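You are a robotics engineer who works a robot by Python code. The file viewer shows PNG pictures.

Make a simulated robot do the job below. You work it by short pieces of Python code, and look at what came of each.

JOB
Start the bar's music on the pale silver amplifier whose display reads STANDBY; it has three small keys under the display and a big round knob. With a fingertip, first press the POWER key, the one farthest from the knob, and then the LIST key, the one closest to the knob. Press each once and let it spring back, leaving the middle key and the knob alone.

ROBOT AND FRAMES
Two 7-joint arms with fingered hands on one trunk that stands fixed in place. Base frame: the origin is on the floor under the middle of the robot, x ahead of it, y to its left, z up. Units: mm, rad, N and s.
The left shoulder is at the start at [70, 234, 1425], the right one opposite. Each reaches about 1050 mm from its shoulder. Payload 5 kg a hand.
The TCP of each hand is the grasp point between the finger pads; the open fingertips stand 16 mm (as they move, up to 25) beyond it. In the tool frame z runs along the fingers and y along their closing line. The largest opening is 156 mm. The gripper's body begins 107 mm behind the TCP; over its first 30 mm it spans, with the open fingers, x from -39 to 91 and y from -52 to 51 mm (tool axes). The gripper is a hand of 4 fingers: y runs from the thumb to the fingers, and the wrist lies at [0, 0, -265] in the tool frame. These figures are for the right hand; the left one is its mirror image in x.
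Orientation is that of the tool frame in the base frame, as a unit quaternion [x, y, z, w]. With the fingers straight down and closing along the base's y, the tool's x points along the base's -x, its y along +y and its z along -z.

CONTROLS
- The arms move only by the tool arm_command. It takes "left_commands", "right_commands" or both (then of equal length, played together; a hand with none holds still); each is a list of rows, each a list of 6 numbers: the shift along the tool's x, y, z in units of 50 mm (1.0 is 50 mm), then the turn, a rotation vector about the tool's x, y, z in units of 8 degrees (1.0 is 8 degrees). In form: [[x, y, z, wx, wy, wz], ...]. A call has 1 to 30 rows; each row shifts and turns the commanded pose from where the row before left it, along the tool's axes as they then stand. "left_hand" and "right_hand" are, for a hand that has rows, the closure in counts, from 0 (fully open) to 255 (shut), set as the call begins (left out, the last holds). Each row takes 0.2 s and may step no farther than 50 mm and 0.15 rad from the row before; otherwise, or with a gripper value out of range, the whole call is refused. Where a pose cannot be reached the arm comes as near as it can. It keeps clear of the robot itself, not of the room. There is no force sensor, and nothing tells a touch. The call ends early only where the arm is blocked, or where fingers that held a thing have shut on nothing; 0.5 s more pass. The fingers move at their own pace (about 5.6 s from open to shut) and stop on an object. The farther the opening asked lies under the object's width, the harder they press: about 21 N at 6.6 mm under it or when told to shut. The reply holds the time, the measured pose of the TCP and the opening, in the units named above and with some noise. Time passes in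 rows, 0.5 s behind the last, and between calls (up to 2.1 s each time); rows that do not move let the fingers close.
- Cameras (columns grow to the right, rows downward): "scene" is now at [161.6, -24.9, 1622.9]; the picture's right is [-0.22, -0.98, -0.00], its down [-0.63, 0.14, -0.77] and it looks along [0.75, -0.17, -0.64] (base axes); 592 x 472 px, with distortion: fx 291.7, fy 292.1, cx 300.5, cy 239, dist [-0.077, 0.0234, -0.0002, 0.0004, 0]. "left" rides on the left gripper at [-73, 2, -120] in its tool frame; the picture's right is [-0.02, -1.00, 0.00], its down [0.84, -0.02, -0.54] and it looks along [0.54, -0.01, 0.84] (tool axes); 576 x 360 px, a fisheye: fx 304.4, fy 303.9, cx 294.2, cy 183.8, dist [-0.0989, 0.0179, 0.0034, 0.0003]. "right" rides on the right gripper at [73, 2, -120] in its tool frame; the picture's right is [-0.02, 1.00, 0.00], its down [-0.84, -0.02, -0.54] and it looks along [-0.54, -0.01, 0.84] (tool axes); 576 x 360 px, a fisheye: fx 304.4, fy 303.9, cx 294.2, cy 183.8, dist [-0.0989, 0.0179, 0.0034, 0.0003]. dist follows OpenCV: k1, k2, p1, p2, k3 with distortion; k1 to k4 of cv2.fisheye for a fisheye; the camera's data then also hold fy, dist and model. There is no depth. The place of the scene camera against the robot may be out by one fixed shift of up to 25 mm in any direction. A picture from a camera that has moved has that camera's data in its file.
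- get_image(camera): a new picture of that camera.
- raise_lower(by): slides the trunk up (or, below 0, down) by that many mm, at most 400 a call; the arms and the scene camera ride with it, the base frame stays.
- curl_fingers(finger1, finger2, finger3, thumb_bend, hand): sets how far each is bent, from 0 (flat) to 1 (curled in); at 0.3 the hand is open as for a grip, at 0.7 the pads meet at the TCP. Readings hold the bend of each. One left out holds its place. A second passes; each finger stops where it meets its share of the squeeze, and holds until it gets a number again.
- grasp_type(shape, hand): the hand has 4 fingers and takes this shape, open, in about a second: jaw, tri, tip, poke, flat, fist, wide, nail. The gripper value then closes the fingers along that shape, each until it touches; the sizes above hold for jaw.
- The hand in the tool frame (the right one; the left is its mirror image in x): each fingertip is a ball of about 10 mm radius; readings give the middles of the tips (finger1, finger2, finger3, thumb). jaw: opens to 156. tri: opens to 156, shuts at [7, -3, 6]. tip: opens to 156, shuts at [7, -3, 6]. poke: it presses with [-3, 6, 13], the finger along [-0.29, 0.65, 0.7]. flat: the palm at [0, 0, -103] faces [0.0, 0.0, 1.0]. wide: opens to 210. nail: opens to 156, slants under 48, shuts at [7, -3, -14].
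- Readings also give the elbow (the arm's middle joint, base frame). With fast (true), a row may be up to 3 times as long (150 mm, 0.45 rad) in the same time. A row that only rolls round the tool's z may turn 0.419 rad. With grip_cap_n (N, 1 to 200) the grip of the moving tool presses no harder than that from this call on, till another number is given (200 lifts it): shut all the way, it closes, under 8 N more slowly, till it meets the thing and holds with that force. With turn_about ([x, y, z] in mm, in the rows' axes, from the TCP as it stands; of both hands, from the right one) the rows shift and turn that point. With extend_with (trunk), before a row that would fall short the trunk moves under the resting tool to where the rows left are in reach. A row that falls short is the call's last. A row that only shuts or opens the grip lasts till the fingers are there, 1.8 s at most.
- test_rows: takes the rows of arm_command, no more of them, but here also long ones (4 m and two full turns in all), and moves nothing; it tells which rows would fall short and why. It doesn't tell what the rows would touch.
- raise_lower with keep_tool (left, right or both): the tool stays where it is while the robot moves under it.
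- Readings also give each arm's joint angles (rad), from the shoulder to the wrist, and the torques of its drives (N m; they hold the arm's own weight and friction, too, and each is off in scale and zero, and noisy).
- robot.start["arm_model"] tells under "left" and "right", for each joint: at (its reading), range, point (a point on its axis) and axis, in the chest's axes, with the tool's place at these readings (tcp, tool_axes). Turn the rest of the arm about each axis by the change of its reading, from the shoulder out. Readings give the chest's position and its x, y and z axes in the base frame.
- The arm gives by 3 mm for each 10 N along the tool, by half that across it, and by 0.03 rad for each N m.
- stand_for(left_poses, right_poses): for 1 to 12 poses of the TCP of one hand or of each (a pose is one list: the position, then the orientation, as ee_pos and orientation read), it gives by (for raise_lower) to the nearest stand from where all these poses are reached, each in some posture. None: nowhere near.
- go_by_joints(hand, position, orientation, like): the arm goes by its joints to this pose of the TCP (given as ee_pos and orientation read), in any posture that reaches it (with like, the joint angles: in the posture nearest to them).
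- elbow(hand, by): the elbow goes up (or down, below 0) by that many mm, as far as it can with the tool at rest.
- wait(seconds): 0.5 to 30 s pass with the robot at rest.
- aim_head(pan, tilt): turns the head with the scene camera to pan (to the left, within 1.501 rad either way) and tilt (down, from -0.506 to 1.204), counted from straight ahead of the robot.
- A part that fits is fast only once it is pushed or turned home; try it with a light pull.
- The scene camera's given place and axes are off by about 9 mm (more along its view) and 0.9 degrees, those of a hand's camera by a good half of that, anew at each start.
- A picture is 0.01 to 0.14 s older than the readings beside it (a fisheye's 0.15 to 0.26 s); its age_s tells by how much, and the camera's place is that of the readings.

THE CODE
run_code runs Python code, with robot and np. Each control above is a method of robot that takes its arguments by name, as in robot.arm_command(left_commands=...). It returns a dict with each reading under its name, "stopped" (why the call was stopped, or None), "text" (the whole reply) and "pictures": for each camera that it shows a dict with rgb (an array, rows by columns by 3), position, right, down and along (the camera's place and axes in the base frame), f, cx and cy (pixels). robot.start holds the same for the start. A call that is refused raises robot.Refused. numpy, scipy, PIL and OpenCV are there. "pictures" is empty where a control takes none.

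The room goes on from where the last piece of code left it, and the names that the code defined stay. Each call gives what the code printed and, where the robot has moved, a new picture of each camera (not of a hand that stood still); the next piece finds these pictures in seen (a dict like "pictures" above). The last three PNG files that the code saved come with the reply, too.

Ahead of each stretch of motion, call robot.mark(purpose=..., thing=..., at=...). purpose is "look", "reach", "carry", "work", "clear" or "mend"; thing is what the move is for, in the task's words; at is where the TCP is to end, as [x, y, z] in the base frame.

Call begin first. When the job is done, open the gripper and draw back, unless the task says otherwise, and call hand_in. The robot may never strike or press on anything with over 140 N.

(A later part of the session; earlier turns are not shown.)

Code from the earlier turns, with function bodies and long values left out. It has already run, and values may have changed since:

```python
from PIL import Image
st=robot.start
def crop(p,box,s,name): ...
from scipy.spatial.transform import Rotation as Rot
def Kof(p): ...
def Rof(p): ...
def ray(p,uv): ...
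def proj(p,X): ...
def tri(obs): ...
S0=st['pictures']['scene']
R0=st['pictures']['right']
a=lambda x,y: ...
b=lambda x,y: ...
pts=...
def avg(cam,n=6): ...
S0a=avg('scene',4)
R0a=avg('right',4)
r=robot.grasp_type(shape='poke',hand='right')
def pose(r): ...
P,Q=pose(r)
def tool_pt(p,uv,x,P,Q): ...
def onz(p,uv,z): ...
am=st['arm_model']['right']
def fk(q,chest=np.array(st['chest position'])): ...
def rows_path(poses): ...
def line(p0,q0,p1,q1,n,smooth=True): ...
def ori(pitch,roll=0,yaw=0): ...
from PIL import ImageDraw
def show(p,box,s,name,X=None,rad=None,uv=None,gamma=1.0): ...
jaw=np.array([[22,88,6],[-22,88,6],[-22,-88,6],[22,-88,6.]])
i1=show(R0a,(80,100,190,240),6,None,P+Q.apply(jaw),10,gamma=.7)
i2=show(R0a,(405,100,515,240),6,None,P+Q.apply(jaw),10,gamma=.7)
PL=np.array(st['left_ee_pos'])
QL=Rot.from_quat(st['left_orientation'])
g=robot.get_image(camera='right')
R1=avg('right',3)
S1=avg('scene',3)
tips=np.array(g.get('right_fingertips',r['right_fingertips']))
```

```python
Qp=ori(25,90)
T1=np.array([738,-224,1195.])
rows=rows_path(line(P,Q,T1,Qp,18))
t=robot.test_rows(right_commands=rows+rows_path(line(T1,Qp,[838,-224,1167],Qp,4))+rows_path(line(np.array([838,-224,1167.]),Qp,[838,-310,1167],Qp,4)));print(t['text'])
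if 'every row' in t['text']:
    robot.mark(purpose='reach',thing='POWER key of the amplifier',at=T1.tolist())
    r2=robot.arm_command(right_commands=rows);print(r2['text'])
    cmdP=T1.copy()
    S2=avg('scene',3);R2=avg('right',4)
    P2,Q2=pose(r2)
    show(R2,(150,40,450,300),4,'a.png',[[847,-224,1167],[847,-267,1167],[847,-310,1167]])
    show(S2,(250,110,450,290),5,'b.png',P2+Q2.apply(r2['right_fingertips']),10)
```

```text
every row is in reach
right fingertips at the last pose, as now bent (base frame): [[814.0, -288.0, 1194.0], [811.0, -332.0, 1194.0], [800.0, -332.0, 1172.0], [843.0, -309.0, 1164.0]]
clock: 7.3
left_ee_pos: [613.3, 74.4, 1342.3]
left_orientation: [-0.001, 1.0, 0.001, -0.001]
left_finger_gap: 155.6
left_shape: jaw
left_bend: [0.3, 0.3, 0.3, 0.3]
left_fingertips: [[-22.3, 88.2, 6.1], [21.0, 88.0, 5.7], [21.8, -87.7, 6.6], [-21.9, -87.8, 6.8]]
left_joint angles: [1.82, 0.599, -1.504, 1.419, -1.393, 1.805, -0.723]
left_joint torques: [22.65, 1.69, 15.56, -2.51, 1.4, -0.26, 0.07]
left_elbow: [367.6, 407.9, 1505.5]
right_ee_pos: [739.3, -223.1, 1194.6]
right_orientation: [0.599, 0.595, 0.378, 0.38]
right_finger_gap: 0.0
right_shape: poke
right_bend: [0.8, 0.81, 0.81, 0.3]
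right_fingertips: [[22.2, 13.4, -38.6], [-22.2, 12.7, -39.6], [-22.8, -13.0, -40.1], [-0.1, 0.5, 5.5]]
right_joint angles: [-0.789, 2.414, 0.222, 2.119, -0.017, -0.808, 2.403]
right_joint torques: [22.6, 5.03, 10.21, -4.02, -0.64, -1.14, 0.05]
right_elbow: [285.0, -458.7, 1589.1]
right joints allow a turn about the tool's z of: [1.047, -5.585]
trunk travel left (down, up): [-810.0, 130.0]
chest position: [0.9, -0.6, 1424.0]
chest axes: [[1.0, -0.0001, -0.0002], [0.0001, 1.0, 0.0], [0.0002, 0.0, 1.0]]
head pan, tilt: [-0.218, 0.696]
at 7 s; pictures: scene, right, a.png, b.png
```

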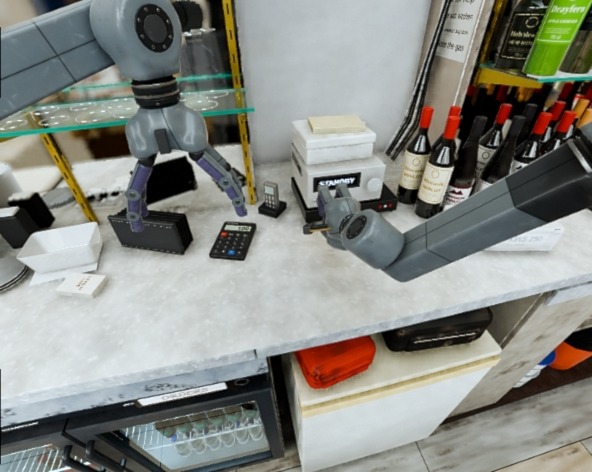

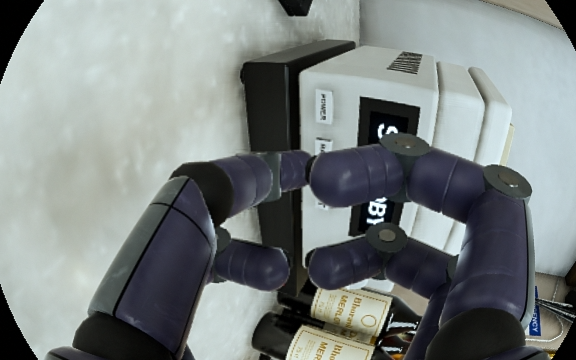

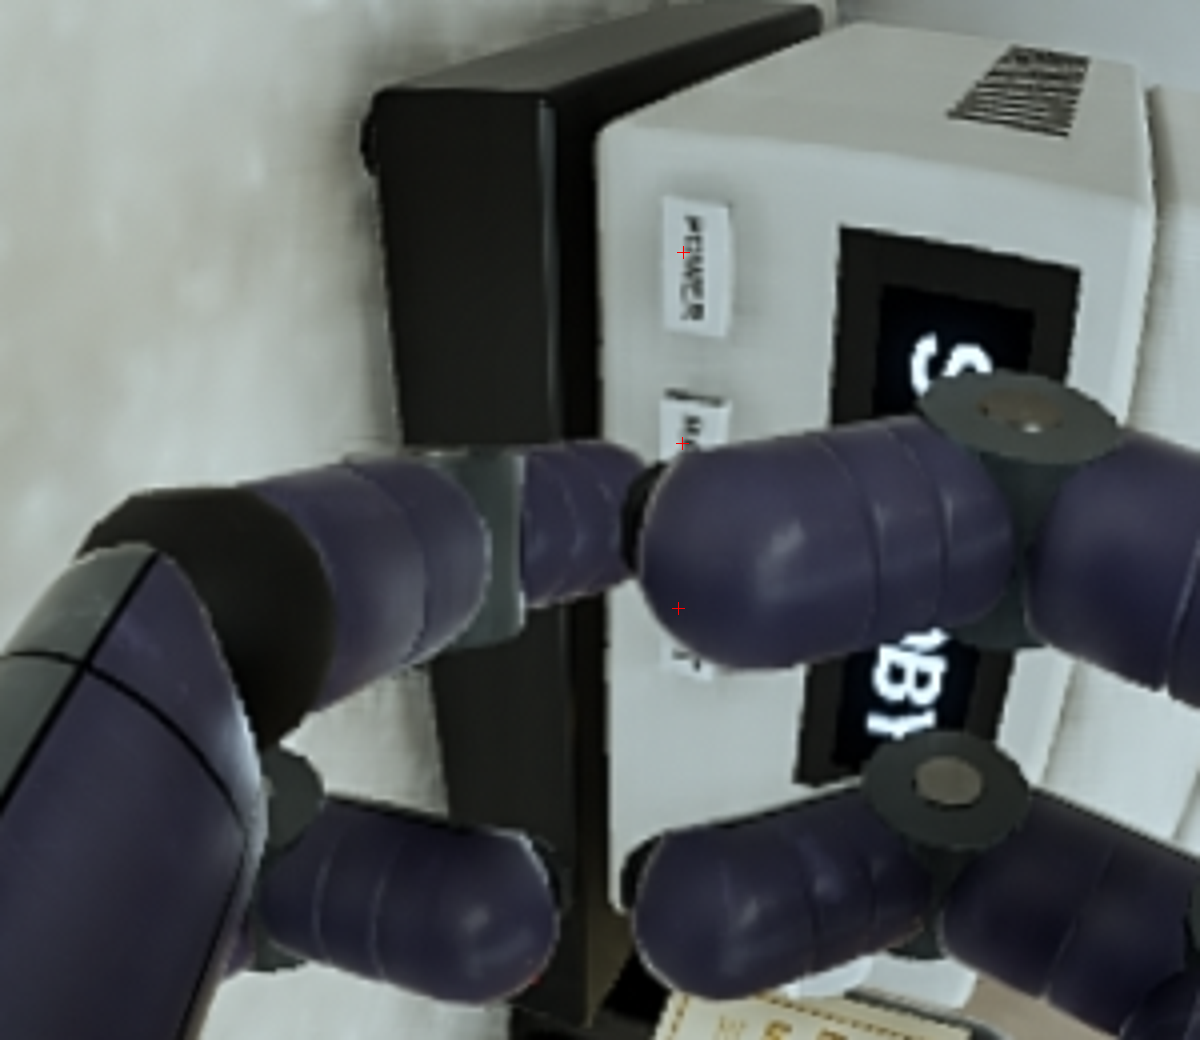

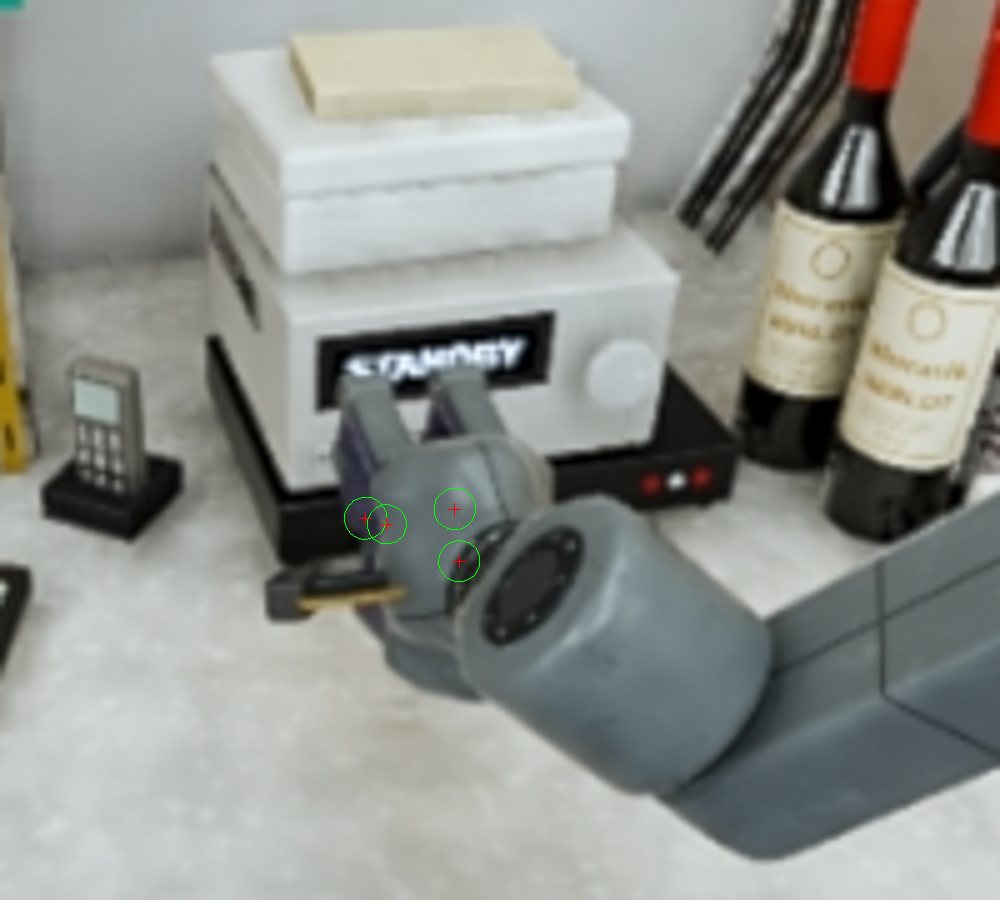

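```python
print({k:v for k,v in R2.items() if k!='rgb'})
show(R2,(280,60,440,230),7,'a.png',P2+Q2.apply(r2['right_fingertips']),10,gamma=.8)
show(R0a,(275,305,375,360),12,'b.png')
c=lambda x,y:(150+x/4-.5,40+y/4-.5)
p2={'power':c(694,267),'dispBL':c(841,225),'dispTL':c(1081,268),'dispBR':c(793,785),'ampBL':c(598,128),'ampBR':c(612,910),'blkTL':c(545,95),'blkBL':c(373,92)}
for k in p2:
    print(k,*tri([(R0a,pts[k][1]),(R2,p2[k])]),*tri([(S0,pts[k][0]),(R0a,pts[k][1]),(R2,p2[k])]))
```

```text
{'position': array([ 630.3, -149.5, 1248. ]), 'right': array([ 0.425, -0.027,  0.905]), 'down': array([-0.506, -0.836,  0.212]), 'along': array([ 0.751, -0.548, -0.369]), 'f': 304.4, 'cx': 294.2, 'cy': 183.8, 'fy': 303.9, 'dist': array([-0.099,  0.018,  0.003,  0.   ]), 'model': 'fisheye', 'age_s': 0.207}
power [ 833.988 -223.508 1171.195] [2.8, 2.8] [ 840.081 -224.063 1171.282] [5.3, 5.8, 0.6]
dispBL [ 836.224 -211.88  1199.163] [2.4, 2.4] [ 842.719 -211.963 1198.844] [4.0, 4.8, 1.1]
dispTL [ 835.888 -211.982 1243.908] [2.3, 2.3] [ 843.206 -211.928 1244.338] [4.1, 5.1, 1.4]
dispBR [ 839.537 -349.391 1198.103] [2.4, 2.4] [ 843.396 -350.283 1199.257] [5.1, 5.1, 0.9]
ampBL [ 838.544 -198.561 1149.56 ] [3.2, 3.2] [ 845.315 -197.807 1147.534] [3.3, 4.9, 2.4]
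ampBR [ 844.057 -423.14  1146.806] [3.2, 3.2] [ 846.188 -423.866 1147.882] [4.0, 5.2, 1.3]
blkTL [ 837.798 -192.042 1138.803] [3.1, 3.1] [ 845.298 -191.337 1136.725] [4.1, 5.3, 1.9]
blkBL [ 838.411 -191.666 1098.096] [2.9, 2.9] [ 842.893 -191.381 1098.143] [5.3, 5.5, 0.8]
at 7 s; pictures: a.png, b.png
```

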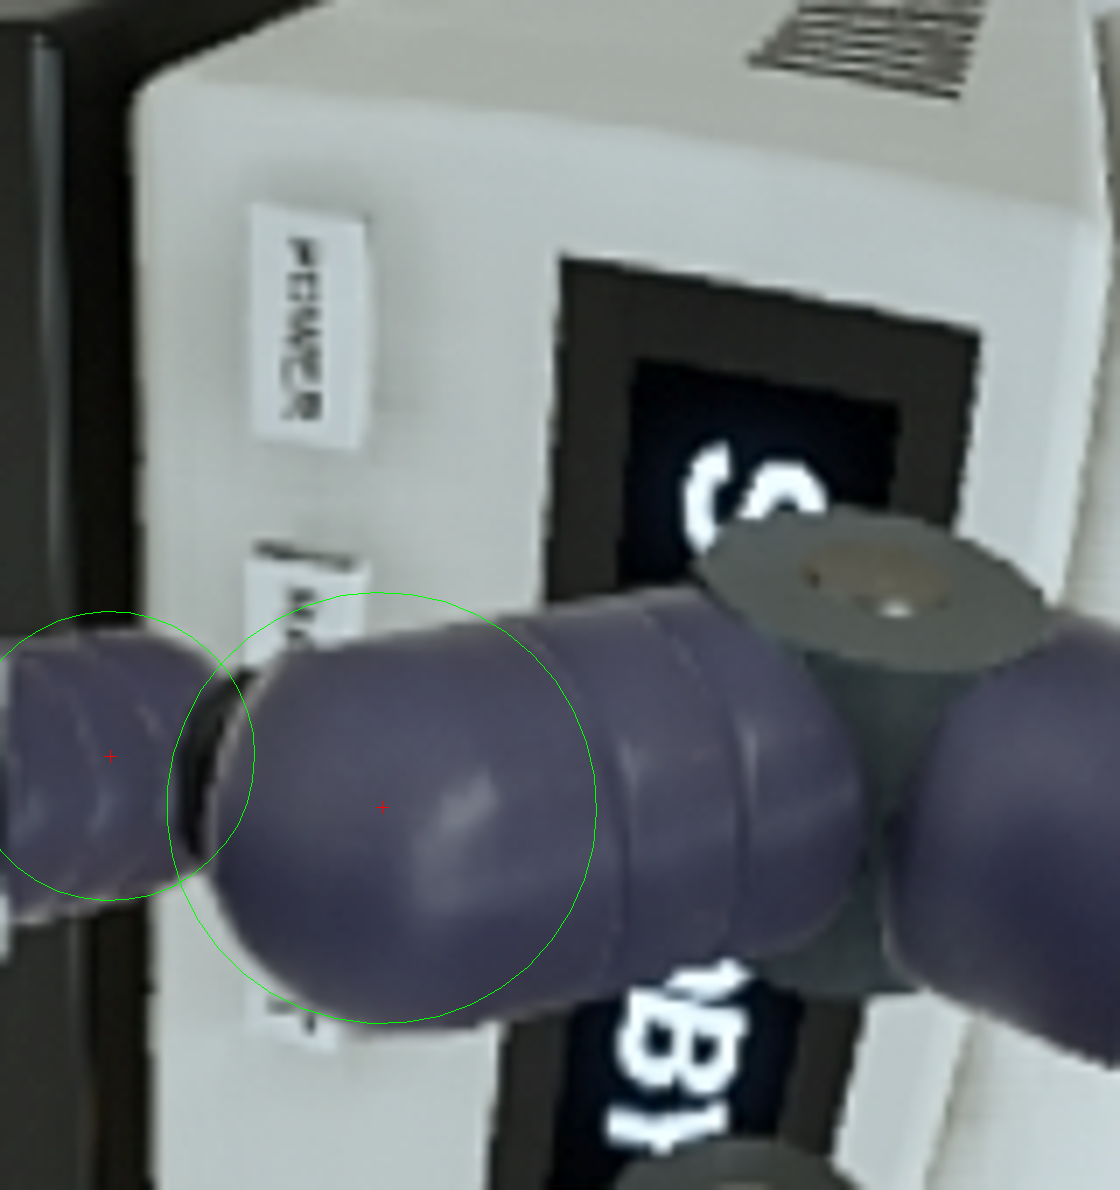

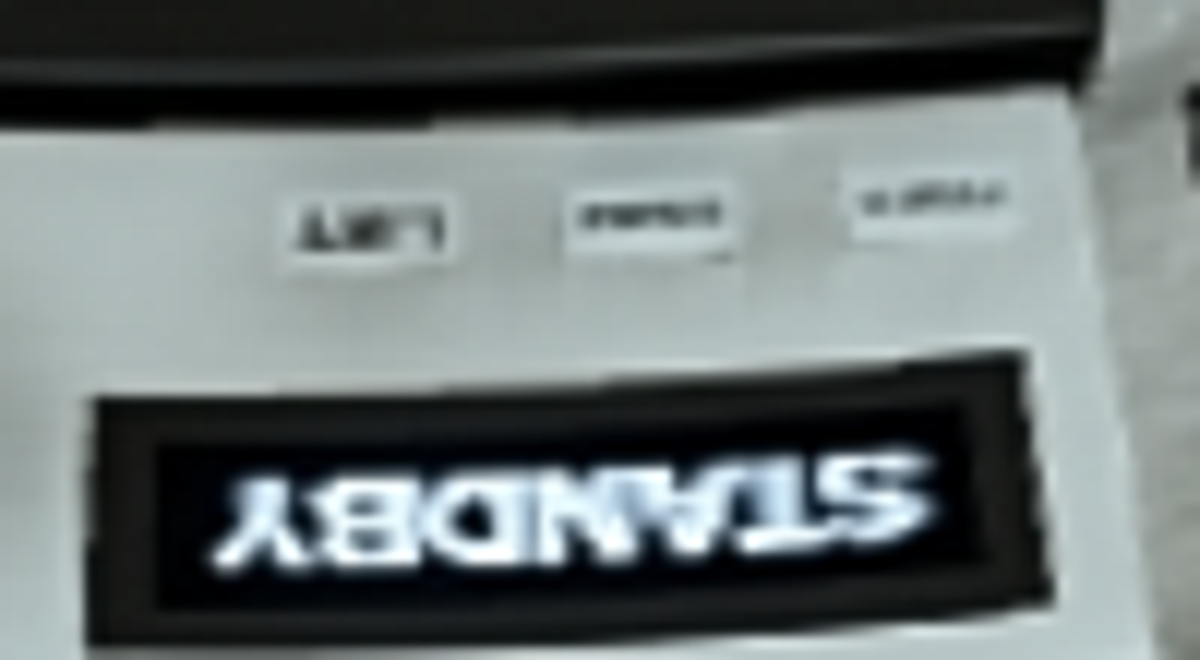

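```python
def go(T,n,smooth=True):
    global cmdP
    T=np.array(T,float)
    rr=robot.arm_command(right_commands=rows_path(line(cmdP,Qp,T,Qp,n,smooth)))
    cmdP=T.copy()
    print(rr['stopped'],rr['clock'],rr['right_ee_pos'],rr['right_orientation'],rr['right_fingertips'],rr['right_joint torques'])
    return rr
robot.mark(purpose='reach',thing='POWER key of the amplifier',at=[792,-224,1173])
r3=go([791,-224.5,1173.5],5)
R3=avg('right',4);P3,Q3=pose(r3)
show(R3,(240,70,440,250),6,'a.png',[[837,-224,1171]],gamma=.8)
```

```text
None 8.8 [791.5, -224.3, 1173.1] [0.599, 0.595, 0.378, 0.38] [[22.2, 13.4, -38.6], [-22.2, 12.7, -39.6], [-22.8, -13.0, -40.1], [-0.1, 0.5, 5.5]] [24.56, 3.52, 12.07, -3.96, -0.6, -0.99, 0.04]
at 9 s; pictures: scene, right, a.png
```

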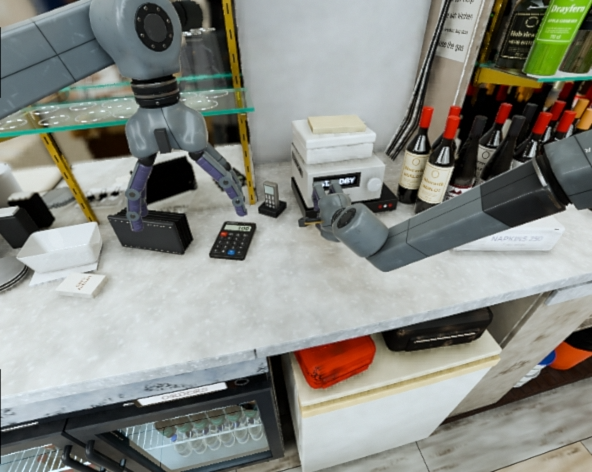

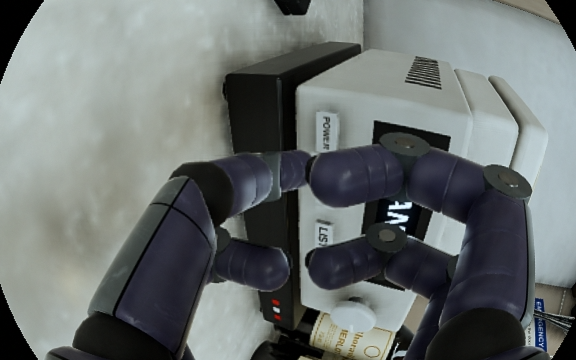

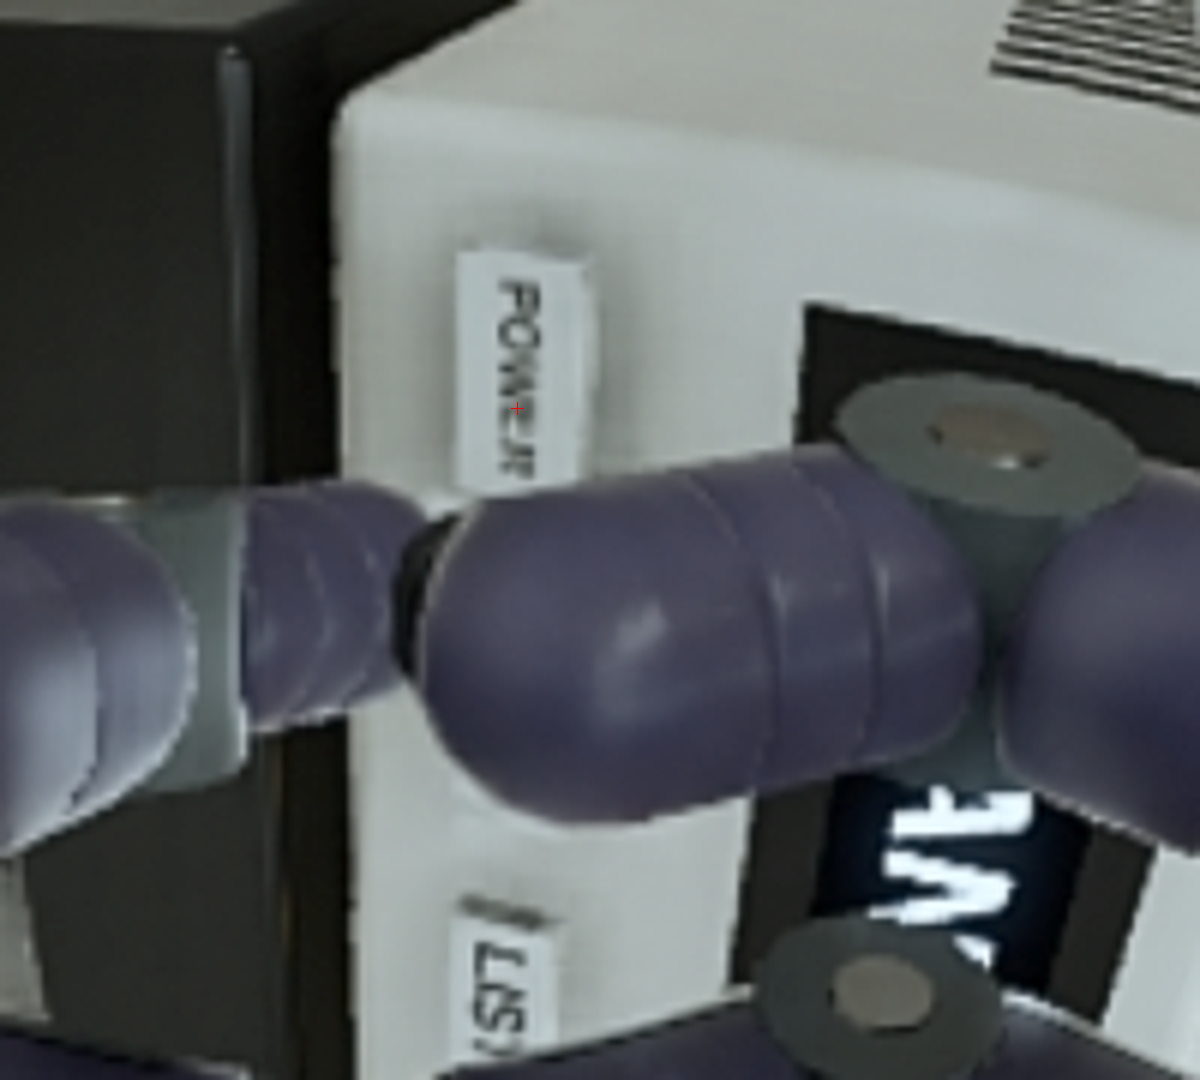

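```python
from scipy.optimize import least_squares
print(R2['position'],R3['position'],R2['along'],R3['along'],R2['right'],R3['right'])
show(R3,(350,45,480,150),9,'a.png',gamma=.7)
show(R2,(340,40,470,145),9,'b.png',gamma=.7)
show(R3,(250,205,420,345),7,'c.png',gamma=.7)
```

```text
[ 630.3 -149.5 1248. ] [ 684.1 -150.3 1224.9] [ 0.751 -0.548 -0.369] [ 0.751 -0.547 -0.371] [ 0.425 -0.027  0.905] [ 0.426 -0.028  0.904]
at 9 s; pictures: a.png, b.png, c.png
```

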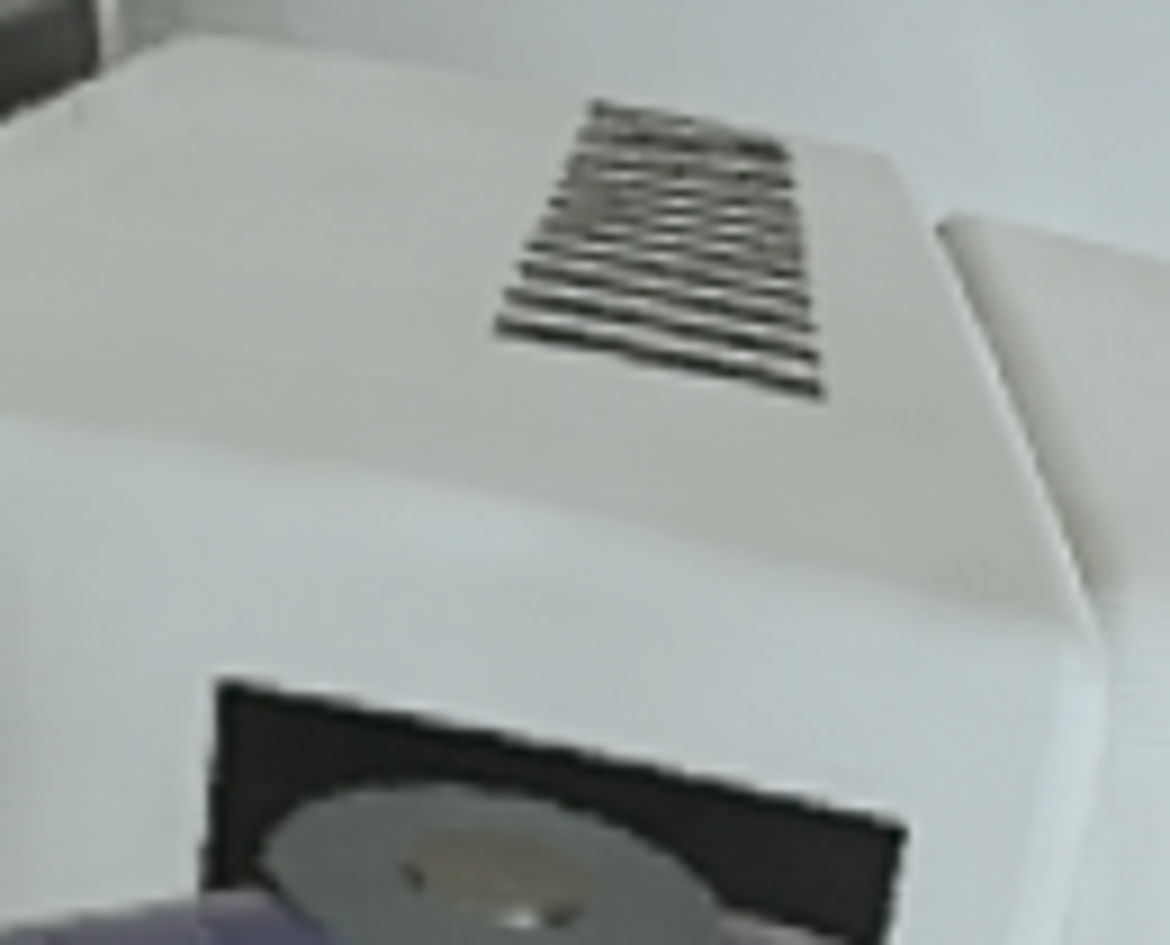

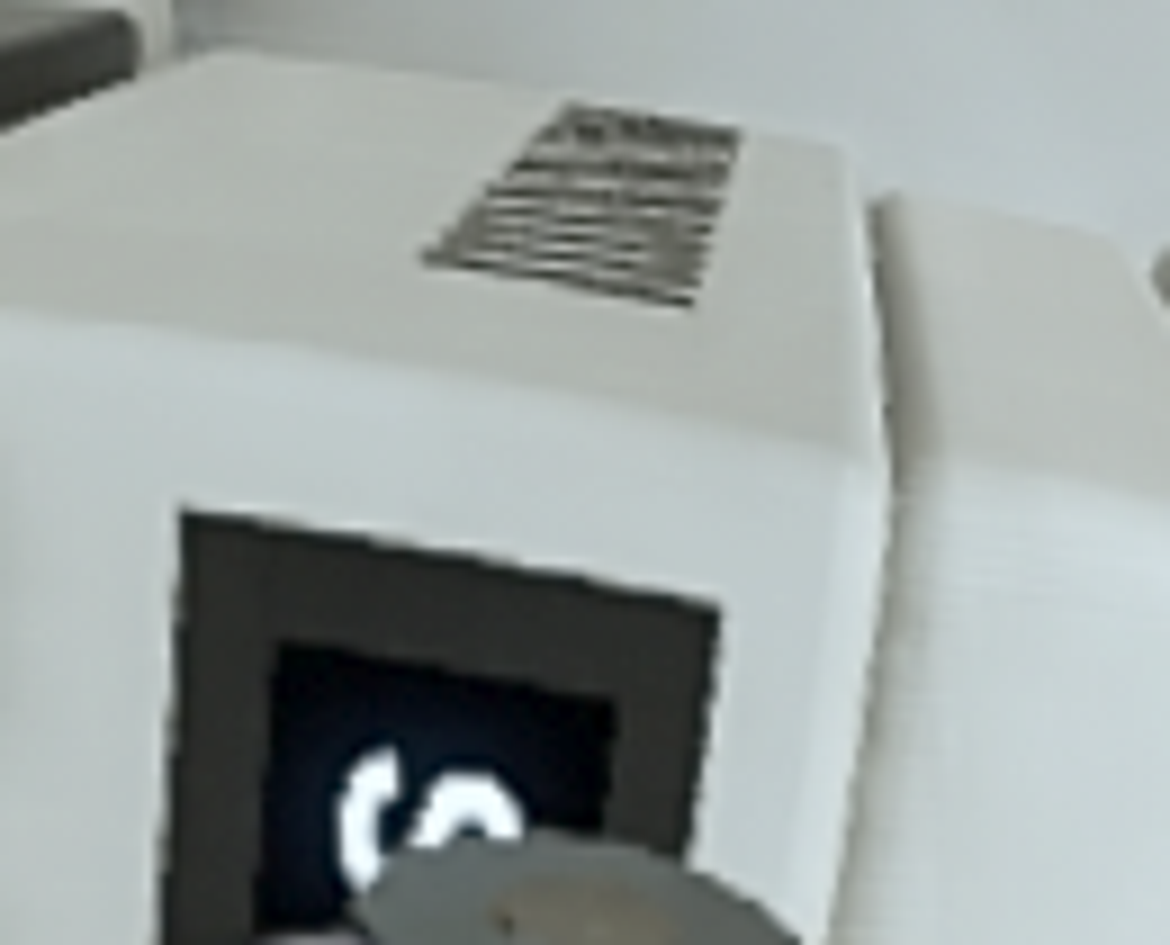

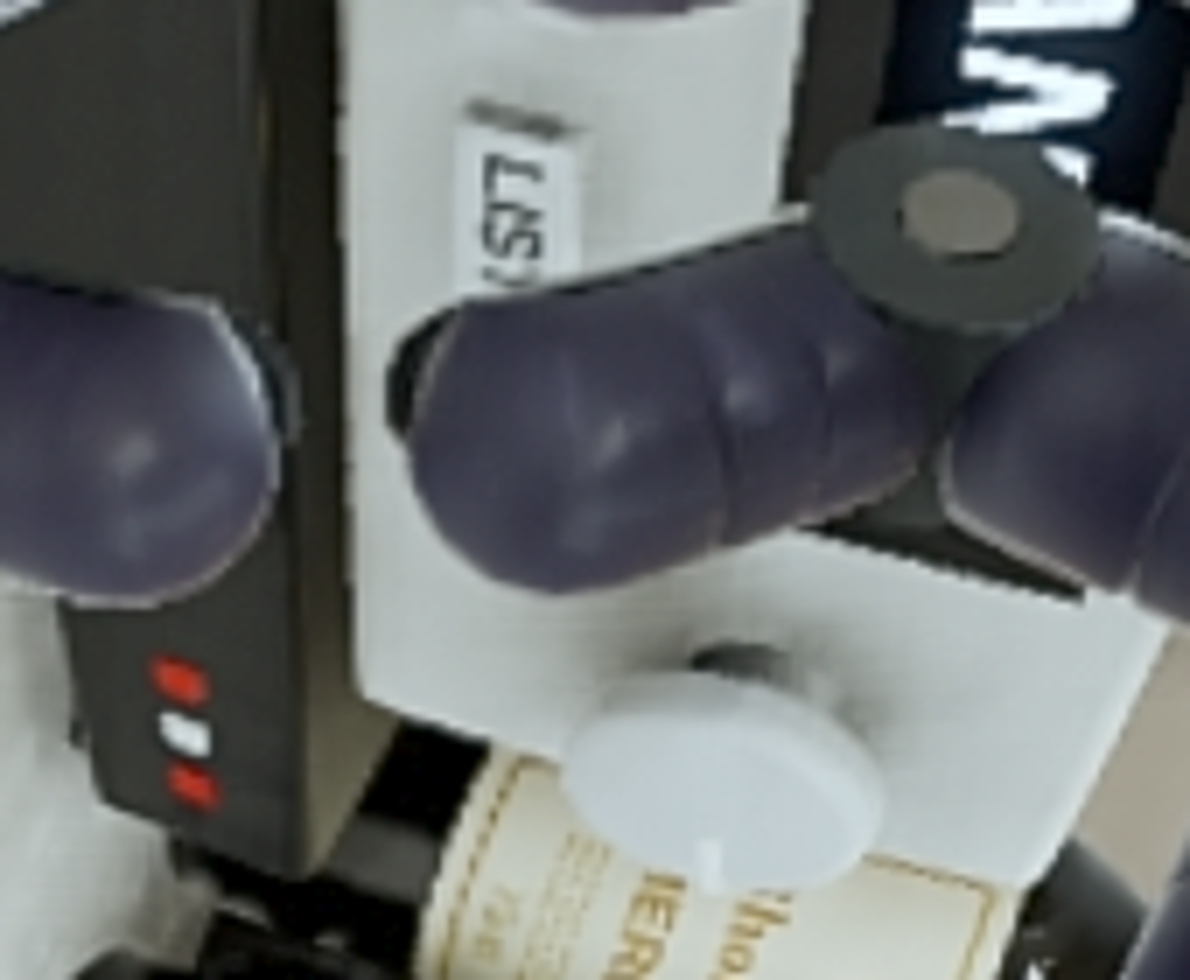

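```python
def C(x0,y0,s): return lambda x,y:(x0+x/s-.5,y0+y/s-.5)
a3=C(350,45,9);a2=C(340,40,9);c3=C(250,205,7);k3=C(240,70,6);k2=C(280,60,7);k0=C(275,305,12)
obs={
'power':{'S':a(300,762),'0':k0(934,197),'2':k2(303,329),'3':k3(518,380)},
'mid':{'S':a(407,750),'0':k0(651,215)},
'list':{'S':a(522,738),'0':k0(369,228),'3':c3(512,226)},
'dispBL':{'S':a(266,699),'0':k0(1028,349),'2':a2(180,508),'3':a3(217,679)},
'dispTL':{'S':a(268,581),'0':k0(1056,603),'2':a2(722,604),'3':a3(908,826)},
'dispBR':{'S':a(637,652),'0':k0(90,398),'2':c(793,785)},
'dispTR':{'S':a(648,538),'0':k0(84,648),'3':c3(1088,603)},
'inBL':{'0':k0(965,400),'2':a2(276,642)},
'inTL':{'0':k0(985,562),'2':a2(617,702)},
'ventB':{'2':a2(420,260),'3':a3(494,327)},
'ventT':{'2':a2(695,304),'3':a3(826,391)},
'ventB2':{'2':a2(565,104),'3':a3(590,102)},
'led':{'S':a(841,809),'0':b(210,184),'3':c3(186,734)},
'led1':{'S':a(800,815),'0':b(269,187),'3':c3(180,679)},
'led2':{'S':a(881,803),'0':b(151,180),'3':c3(193,786)},
'knob':{'S':a(757,642),'0':b(386,440),'3':c3(718,792)},
'ampBL':{'S':a(220,826),'0':b(1113,260),'2':k2(133,88),'3':k3(335,98)},
'ampBR':{'S':a(800,750),'0':b(277,281),'2':c(612,910),'3':c3(358,693)},
'keyc1':{'2':k2(252,203),'3':k3(457,249)},
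}
cams={'S':S0a,'0':R0a,'2':R2,'3':R3}
camT=np.array([73,2,-120.])
cams['2']=dict(R2,position=(R2['position']+P2+Q2.apply(camT)+T1+Qp.apply(camT))/3)
cams['3']=dict(R3,position=(R3['position']+P3+Q3.apply(camT)+cmdP+Qp.apply(camT))/3)
print(cams['2']['position'],cams['3']['position'])
def adj(p,d):
    U,_,Vt=np.linalg.svd(Rof(p));R_=U@Vt;Rn=R_@Rot.from_rotvec(d[3:]).as_matrix()
    return dict(p,position=p['position']+R_@d[:3],right=Rn[:,0],down=Rn[:,1],along=Rn[:,2])
def BA(obs,cams,sh=(3,3,5),verbose=True):
    names=list(obs);hk=[k for k in cams if k!='S'];n0=12+6*len(hk)
    X0=np.array([tri([(cams[k],uv) for k,uv in obs[n].items()])[0] for n in names])
    def cs(x):
        o={'S':adj(cams['S'],x[:6])}
        for i,k in enumerate(hk): o[k]=adj(cams[k],x[6:12]+x[12+6*i:18+6*i])
        return o
    def f(x):
        cc=cs(x);X=x[n0:].reshape(-1,3);res=[x[:6]/[12,12,14,.012,.012,.012],x[6:12]/[*sh,.007,.007,.007],x[12:n0]/np.tile([.5,.5,.5,.0015,.0015,.0015],len(hk))]
        for n,Xi in zip(names,X):
            w=1.2 if n in('ampBL','ampBR','knob','ventB2') else .45
            for k,uv in obs[n].items(): res.append((proj(cc[k],Xi)[0]-uv)/w)
        D=dict(zip(names,X))
        res.append(np.array([D['dispBL'][2]-D['dispBR'][2],D['dispTL'][2]-D['dispTR'][2],D['power'][2]-D['list'][2],*(D['dispBL']-D['dispTL'])[:2],*(D['dispBR']-D['dispTR'])[:2],*(D['power']+D['list']-2*D['mid'])/2])/.3)
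        return np.concatenate(res)
    s=least_squares(f,np.r_[np.zeros(n0),X0.ravel()],x_scale='jac')
    sd=np.sqrt(np.diag(np.linalg.inv(s.jac.T@s.jac)))
    print('cost',s.cost,len(s.fun)-len(s.x),'scene',s.x[:6],'hand',s.x[6:12],sd[6:12])
    X=s.x[n0:].reshape(-1,3)
    for n,Xi,e in zip(names,X,sd[n0:].reshape(-1,3)):
        if verbose or n in('power','list'): print(n,Xi.round(1),e.round(1))
    return dict(zip(names,X)),cs(s.x),s.x
D,cc,xx=BA(obs,cams)
for n in obs:
    if '2' in obs[n] and '3' in obs[n]: print(n,*tri([(cams[k],obs[n][k]) for k in '23']))
show(adj(R3,xx[6:12]),(200,110,420,300),6,'a.png',R3['position']+Q3.apply(np.array(r3['right_fingertips'])-camT),10,gamma=.7)
```

```text
[ 630.802 -149.986 1247.681] [ 683.802 -150.819 1225.648]
cost 12.202738081549386 63 scene [ 4.478  2.868 -5.836 -0.004 -0.002  0.006] hand [-1.452  2.945 -1.86  -0.001 -0.002  0.001] [2.176 1.913 3.863 0.004 0.003 0.004]
power [ 838.6 -226.3 1169.8] [3.  2.3 3.3]
mid [ 838.7 -268.8 1169.8] [2.8 2.3 3.3]
list [ 838.8 -311.4 1169.8] [2.7 2.3 3.3]
dispBL [ 841.5 -214.3 1198. ] [2.9 2.3 3.2]
dispTL [ 841.5 -214.3 1244.3] [2.9 2.3 3.1]
dispBR [ 841.7 -353.1 1198. ] [2.6 2.3 3.2]
dispTR [ 841.8 -352.9 1244.4] [2.6 2.3 3.1]
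inBL [ 840.4 -224.6 1207.1] [3.2 2.3 3.2]
inTL [ 840.6 -224.4 1236.4] [3.1 2.3 3.2]
ventB [ 893.7 -199.3 1209.9] [8.2 2.8 3.3]
ventT [ 896.4 -199.6 1237.8] [6.7 2.7 3.2]
ventB2 [1056.4 -199.1 1209.4] [50.9  6.6  4.8]
led [ 838.4 -447.3 1118.7] [2.5 2.5 3.4]
led1 [ 838.5 -430.4 1118.9] [2.5 2.5 3.4]
led2 [ 838.1 -464.4 1118.7] [2.5 2.6 3.4]
knob [ 825.7 -390.7 1207.2] [3.  3.  3.4]
ampBL [ 844.5 -200.5 1147.4] [5.4 2.6 4.1]
ampBR [ 845.2 -426.8 1146.6] [3.2 3.4 3.5]
keyc1 [ 827.1 -208.7 1168.1] [6.2 2.9 3.9]
power [ 859.657 -231.956 1163.966] [0.4, 0.4]
dispBL [ 868.246 -220.523 1193.707] [0.0, 0.0]
dispTL [ 858.372 -217.2   1245.304] [0.4, 0.4]
ventB [ 924.11  -203.029 1207.371] [0.6, 0.6]
ventT [ 919.523 -201.783 1238.409] [0.6, 0.6]
ventB2 [1105.057 -202.549 1206.937] [0.8, 0.8]
ampBL [ 889.735 -209.968 1128.303] [0.5, 0.5]
ampBR [ 859.222 -439.8   1142.702] [0.5, 0.5]
keyc1 [ 850.392 -213.837 1160.705] [0.7, 0.7]
at 9 s; pictures: a.png
```

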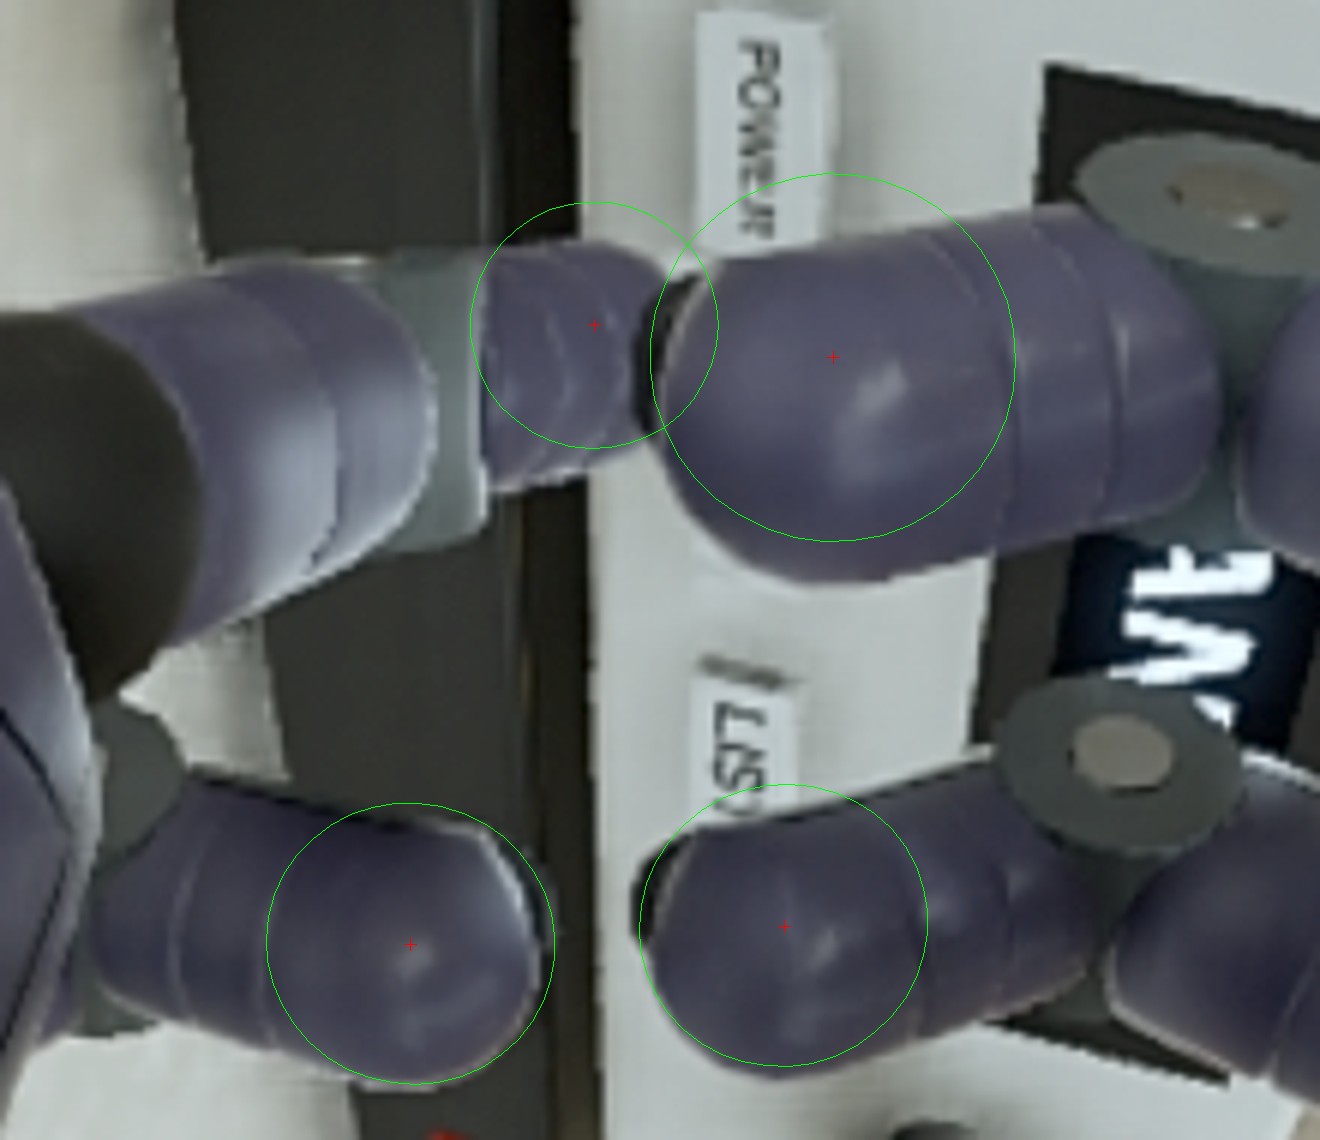

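```python
t3=C(200,110,6);jl=C(80,100,6);jr=C(405,100,6)
tipobs=[([22.1,13.2,-39],t3(828,417)),([-22.1,12.9,-39.6],t3(777,950)),([-22.3,-13,-39.8],t3(414,958)),([0,0,5.8],t3(590,354)),
([22,-87.3,6],jl(308,225)),([-22,-87.3,5.7],jl(425,631)),([22,87.3,5.7],jr(340,182)),([-22,87.3,6],jr(240,594))]
Rt=Q3.inv().as_matrix()@Rof(R3)
camTool=dict(R3,position=camT,right=Rt[:,0],down=Rt[:,1],along=Rt[:,2])
for pp,(PP,QQ) in [(R0a,(P,Q)),(R2,(P2,Q2)),(R3,(P3,Q3))]: print(QQ.inv().apply(pp['position']-PP))
def tipres(d):
    cm=adj(camTool,d);return np.concatenate([(proj(cm,np.array(X,float))[0]-uv)/1.6 for X,uv in tipobs])
s=least_squares(lambda d:np.r_[tipres(d),d/[3,3,5,.007,.007,.007]],np.zeros(6));print(s.x,s.fun)
def BA(obs,cams,sh=(3,3,5),verbose=True):
    names=list(obs);hk=[k for k in cams if k!='S'];n0=12+6*len(hk)
    X0=np.array([tri([(cams[k],uv) for k,uv in obs[n].items()])[0] for n in names])
    def cs(x):
        o={'S':adj(cams['S'],x[:6])}
        for i,k in enumerate(hk): o[k]=adj(cams[k],x[6:12]+x[12+6*i:18+6*i])
        return o
    def f(x):
        cc=cs(x);X=x[n0:].reshape(-1,3);res=[tipres(x[6:12]),x[:6]/[12,12,14,.012,.012,.012],x[6:12]/[*sh,.007,.007,.007],x[12:n0]/np.tile([.6,.6,.6,.0015,.0015,.0015],len(hk))]
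        for n,Xi in zip(names,X):
            w=1.2 if n in('ampBL','ampBR','knob','ventB2') else .45
            for k,uv in obs[n].items(): res.append((proj(cc[k],Xi)[0]-uv)/w)
        D=dict(zip(names,X))
        res.append(np.array([D['dispBL'][2]-D['dispBR'][2],D['dispTL'][2]-D['dispTR'][2],D['power'][2]-D['list'][2],*(D['dispBL']-D['dispTL'])[:2],*(D['dispBR']-D['dispTR'])[:2],*(D['power']+D['list']-2*D['mid'])/2])/.3)
        return np.concatenate(res)
    s=least_squares(f,np.r_[np.zeros(n0),X0.ravel()],x_scale='jac')
    sd=np.sqrt(np.diag(np.linalg.inv(s.jac.T@s.jac)))
    print('cost',s.cost,len(s.fun)-len(s.x),'scene',s.x[:6],'hand',s.x[6:12],sd[6:12])
    X=s.x[n0:].reshape(-1,3)
    for n,Xi,e in zip(names,X,sd[n0:].reshape(-1,3)):
        if verbose or n in('power','list','dispBL','knob','ampBR'): print(n,Xi.round(1),e.round(1))
    return dict(zip(names,X)),cs(s.x),s.x
D,cc,xx=BA(obs,cams,verbose=False)
print(Qp.apply([0,0,5.8]))
```

```text
[  73.     1.6 -118.9]
[  72.947    1.707 -121.759]
[  73.356    0.939 -119.633]
[-1.714  0.21  -3.995 -0.003  0.001  0.   ] [-0.306 -0.808  0.35  -0.12  -0.26   0.186 -0.432 -0.194  0.103  0.433  0.083  0.191  0.404  0.725  0.274  0.158 -0.571  0.07  -0.799 -0.497  0.178
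  0.034]
cost 14.083129125970059 79 scene [  2.037   3.428 -11.391  -0.004  -0.002   0.006] hand [-1.548  0.256 -3.863 -0.004  0.     0.002] [0.444 0.444 0.786 0.002 0.002 0.003]
power [ 839.5 -224.2 1169.9] [1.7 0.9 0.9]
list [ 839.6 -309.9 1169.9] [1.4 1.2 0.9]
dispBL [ 842.5 -212.  1198.2] [1.6 0.8 0.7]
knob [ 826.1 -389.7 1207.7] [2.1 2.3 1.3]
ampBR [ 845.5 -425.8 1146.9] [2.4 2.7 1.6]
[ 5.257  0.    -2.451]
at 9 s; pictures: none, as the robot has not moved
```

```python
def path(ws):
    global cmdP
    ps=[(cmdP,Qp)]+[(np.array(w,float),Qp) for w in ws]
    rr=robot.arm_command(right_commands=rows_path(ps));cmdP=ps[-1][0].copy()
    print(rr['stopped'],rr['clock'],rr['right_ee_pos'],rr['right_orientation'],rr['right_fingertips'],rr['right_joint torques'])
    return rr
robot.mark(purpose='work',thing='POWER key of the amplifier',at=[829.5,-224.5,1172.5])
r4=path([[x,-224.5,1172.5] for x in (798,807,815,820.5,824,826.5,828.3,829.5)])
R4=avg('right',3);S4=avg('scene',3)
show(R4,(220,70,520,340),4,'a.png',gamma=.8)
show(S4,(280,105,410,235),7,'b.png')
```

```text
None 10.6 [826.0, -224.4, 1173.4] [0.599, 0.595, 0.378, 0.38] [[22.2, 13.4, -38.6], [-22.2, 12.7, -39.6], [-22.8, -13.0, -40.1], [-0.1, 0.5, 5.5]] [27.34, 4.86, 13.89, -7.45, -0.56, -1.11, -0.03]
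at 11 s; pictures: scene, right, a.png, b.png
```

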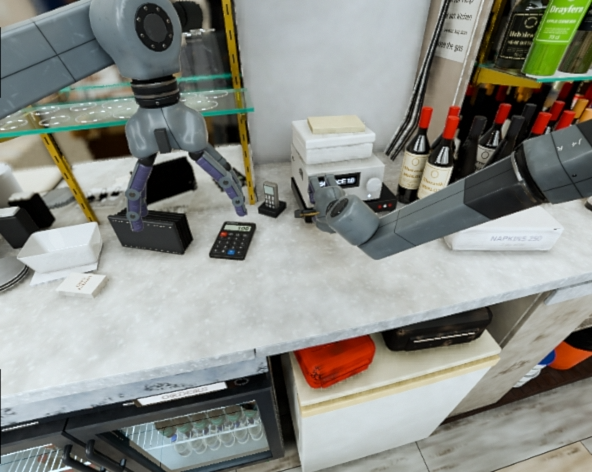

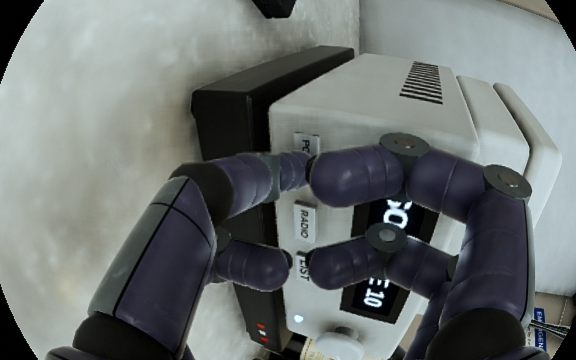

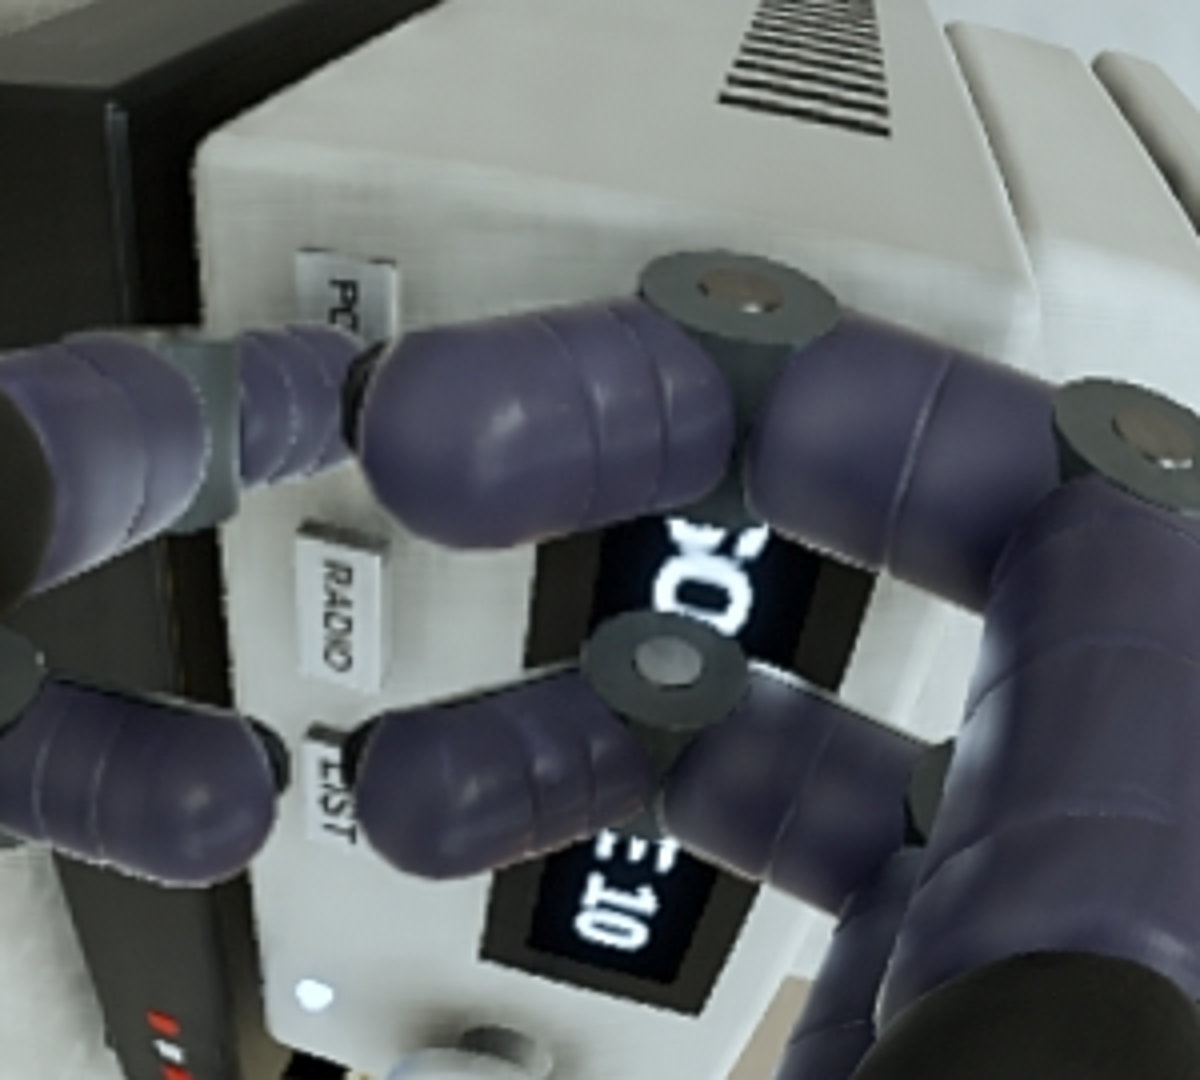

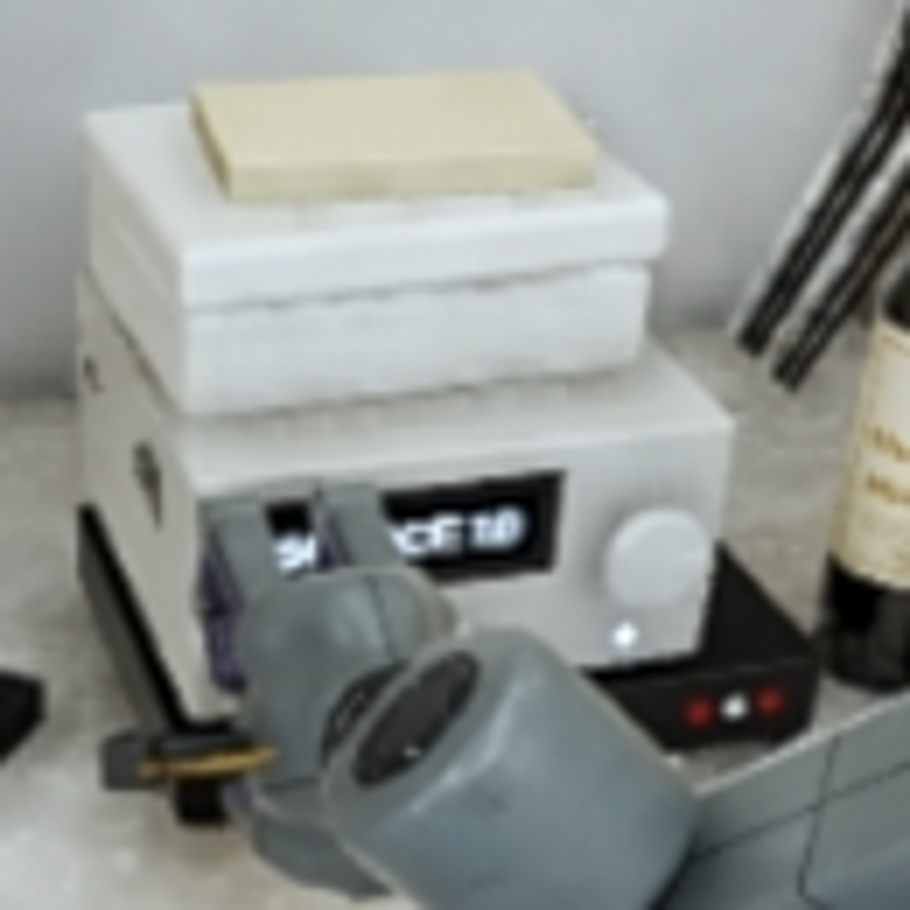

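```python
robot.mark(purpose='reach',thing='LIST key of the amplifier',at=[806,-310,1172.5])
r5=path([[823,-224.5,1172.5],[814,-225,1172.5],[806,-233,1172.5],[802,-250,1172.5],[801,-271,1172.5],[801,-291,1172.5],[803,-305,1172.5],[806,-310,1172.5]])
R5=avg('right',3)
show(adj(R5,xx[6:12]),(220,0,520,300),4,'a.png',[D['power'],D['mid'],D['list']],gamma=.8)
```

```text
None 12.6 [806.8, -309.3, 1171.9] [0.599, 0.595, 0.378, 0.38] [[22.2, 13.4, -38.6], [-22.2, 12.7, -39.6], [-22.8, -13.0, -40.1], [-0.1, 0.5, 5.5]] [23.84, 6.76, 12.61, -4.16, -0.38, -1.09, 0.03]
at 13 s; pictures: scene, right, a.png
```

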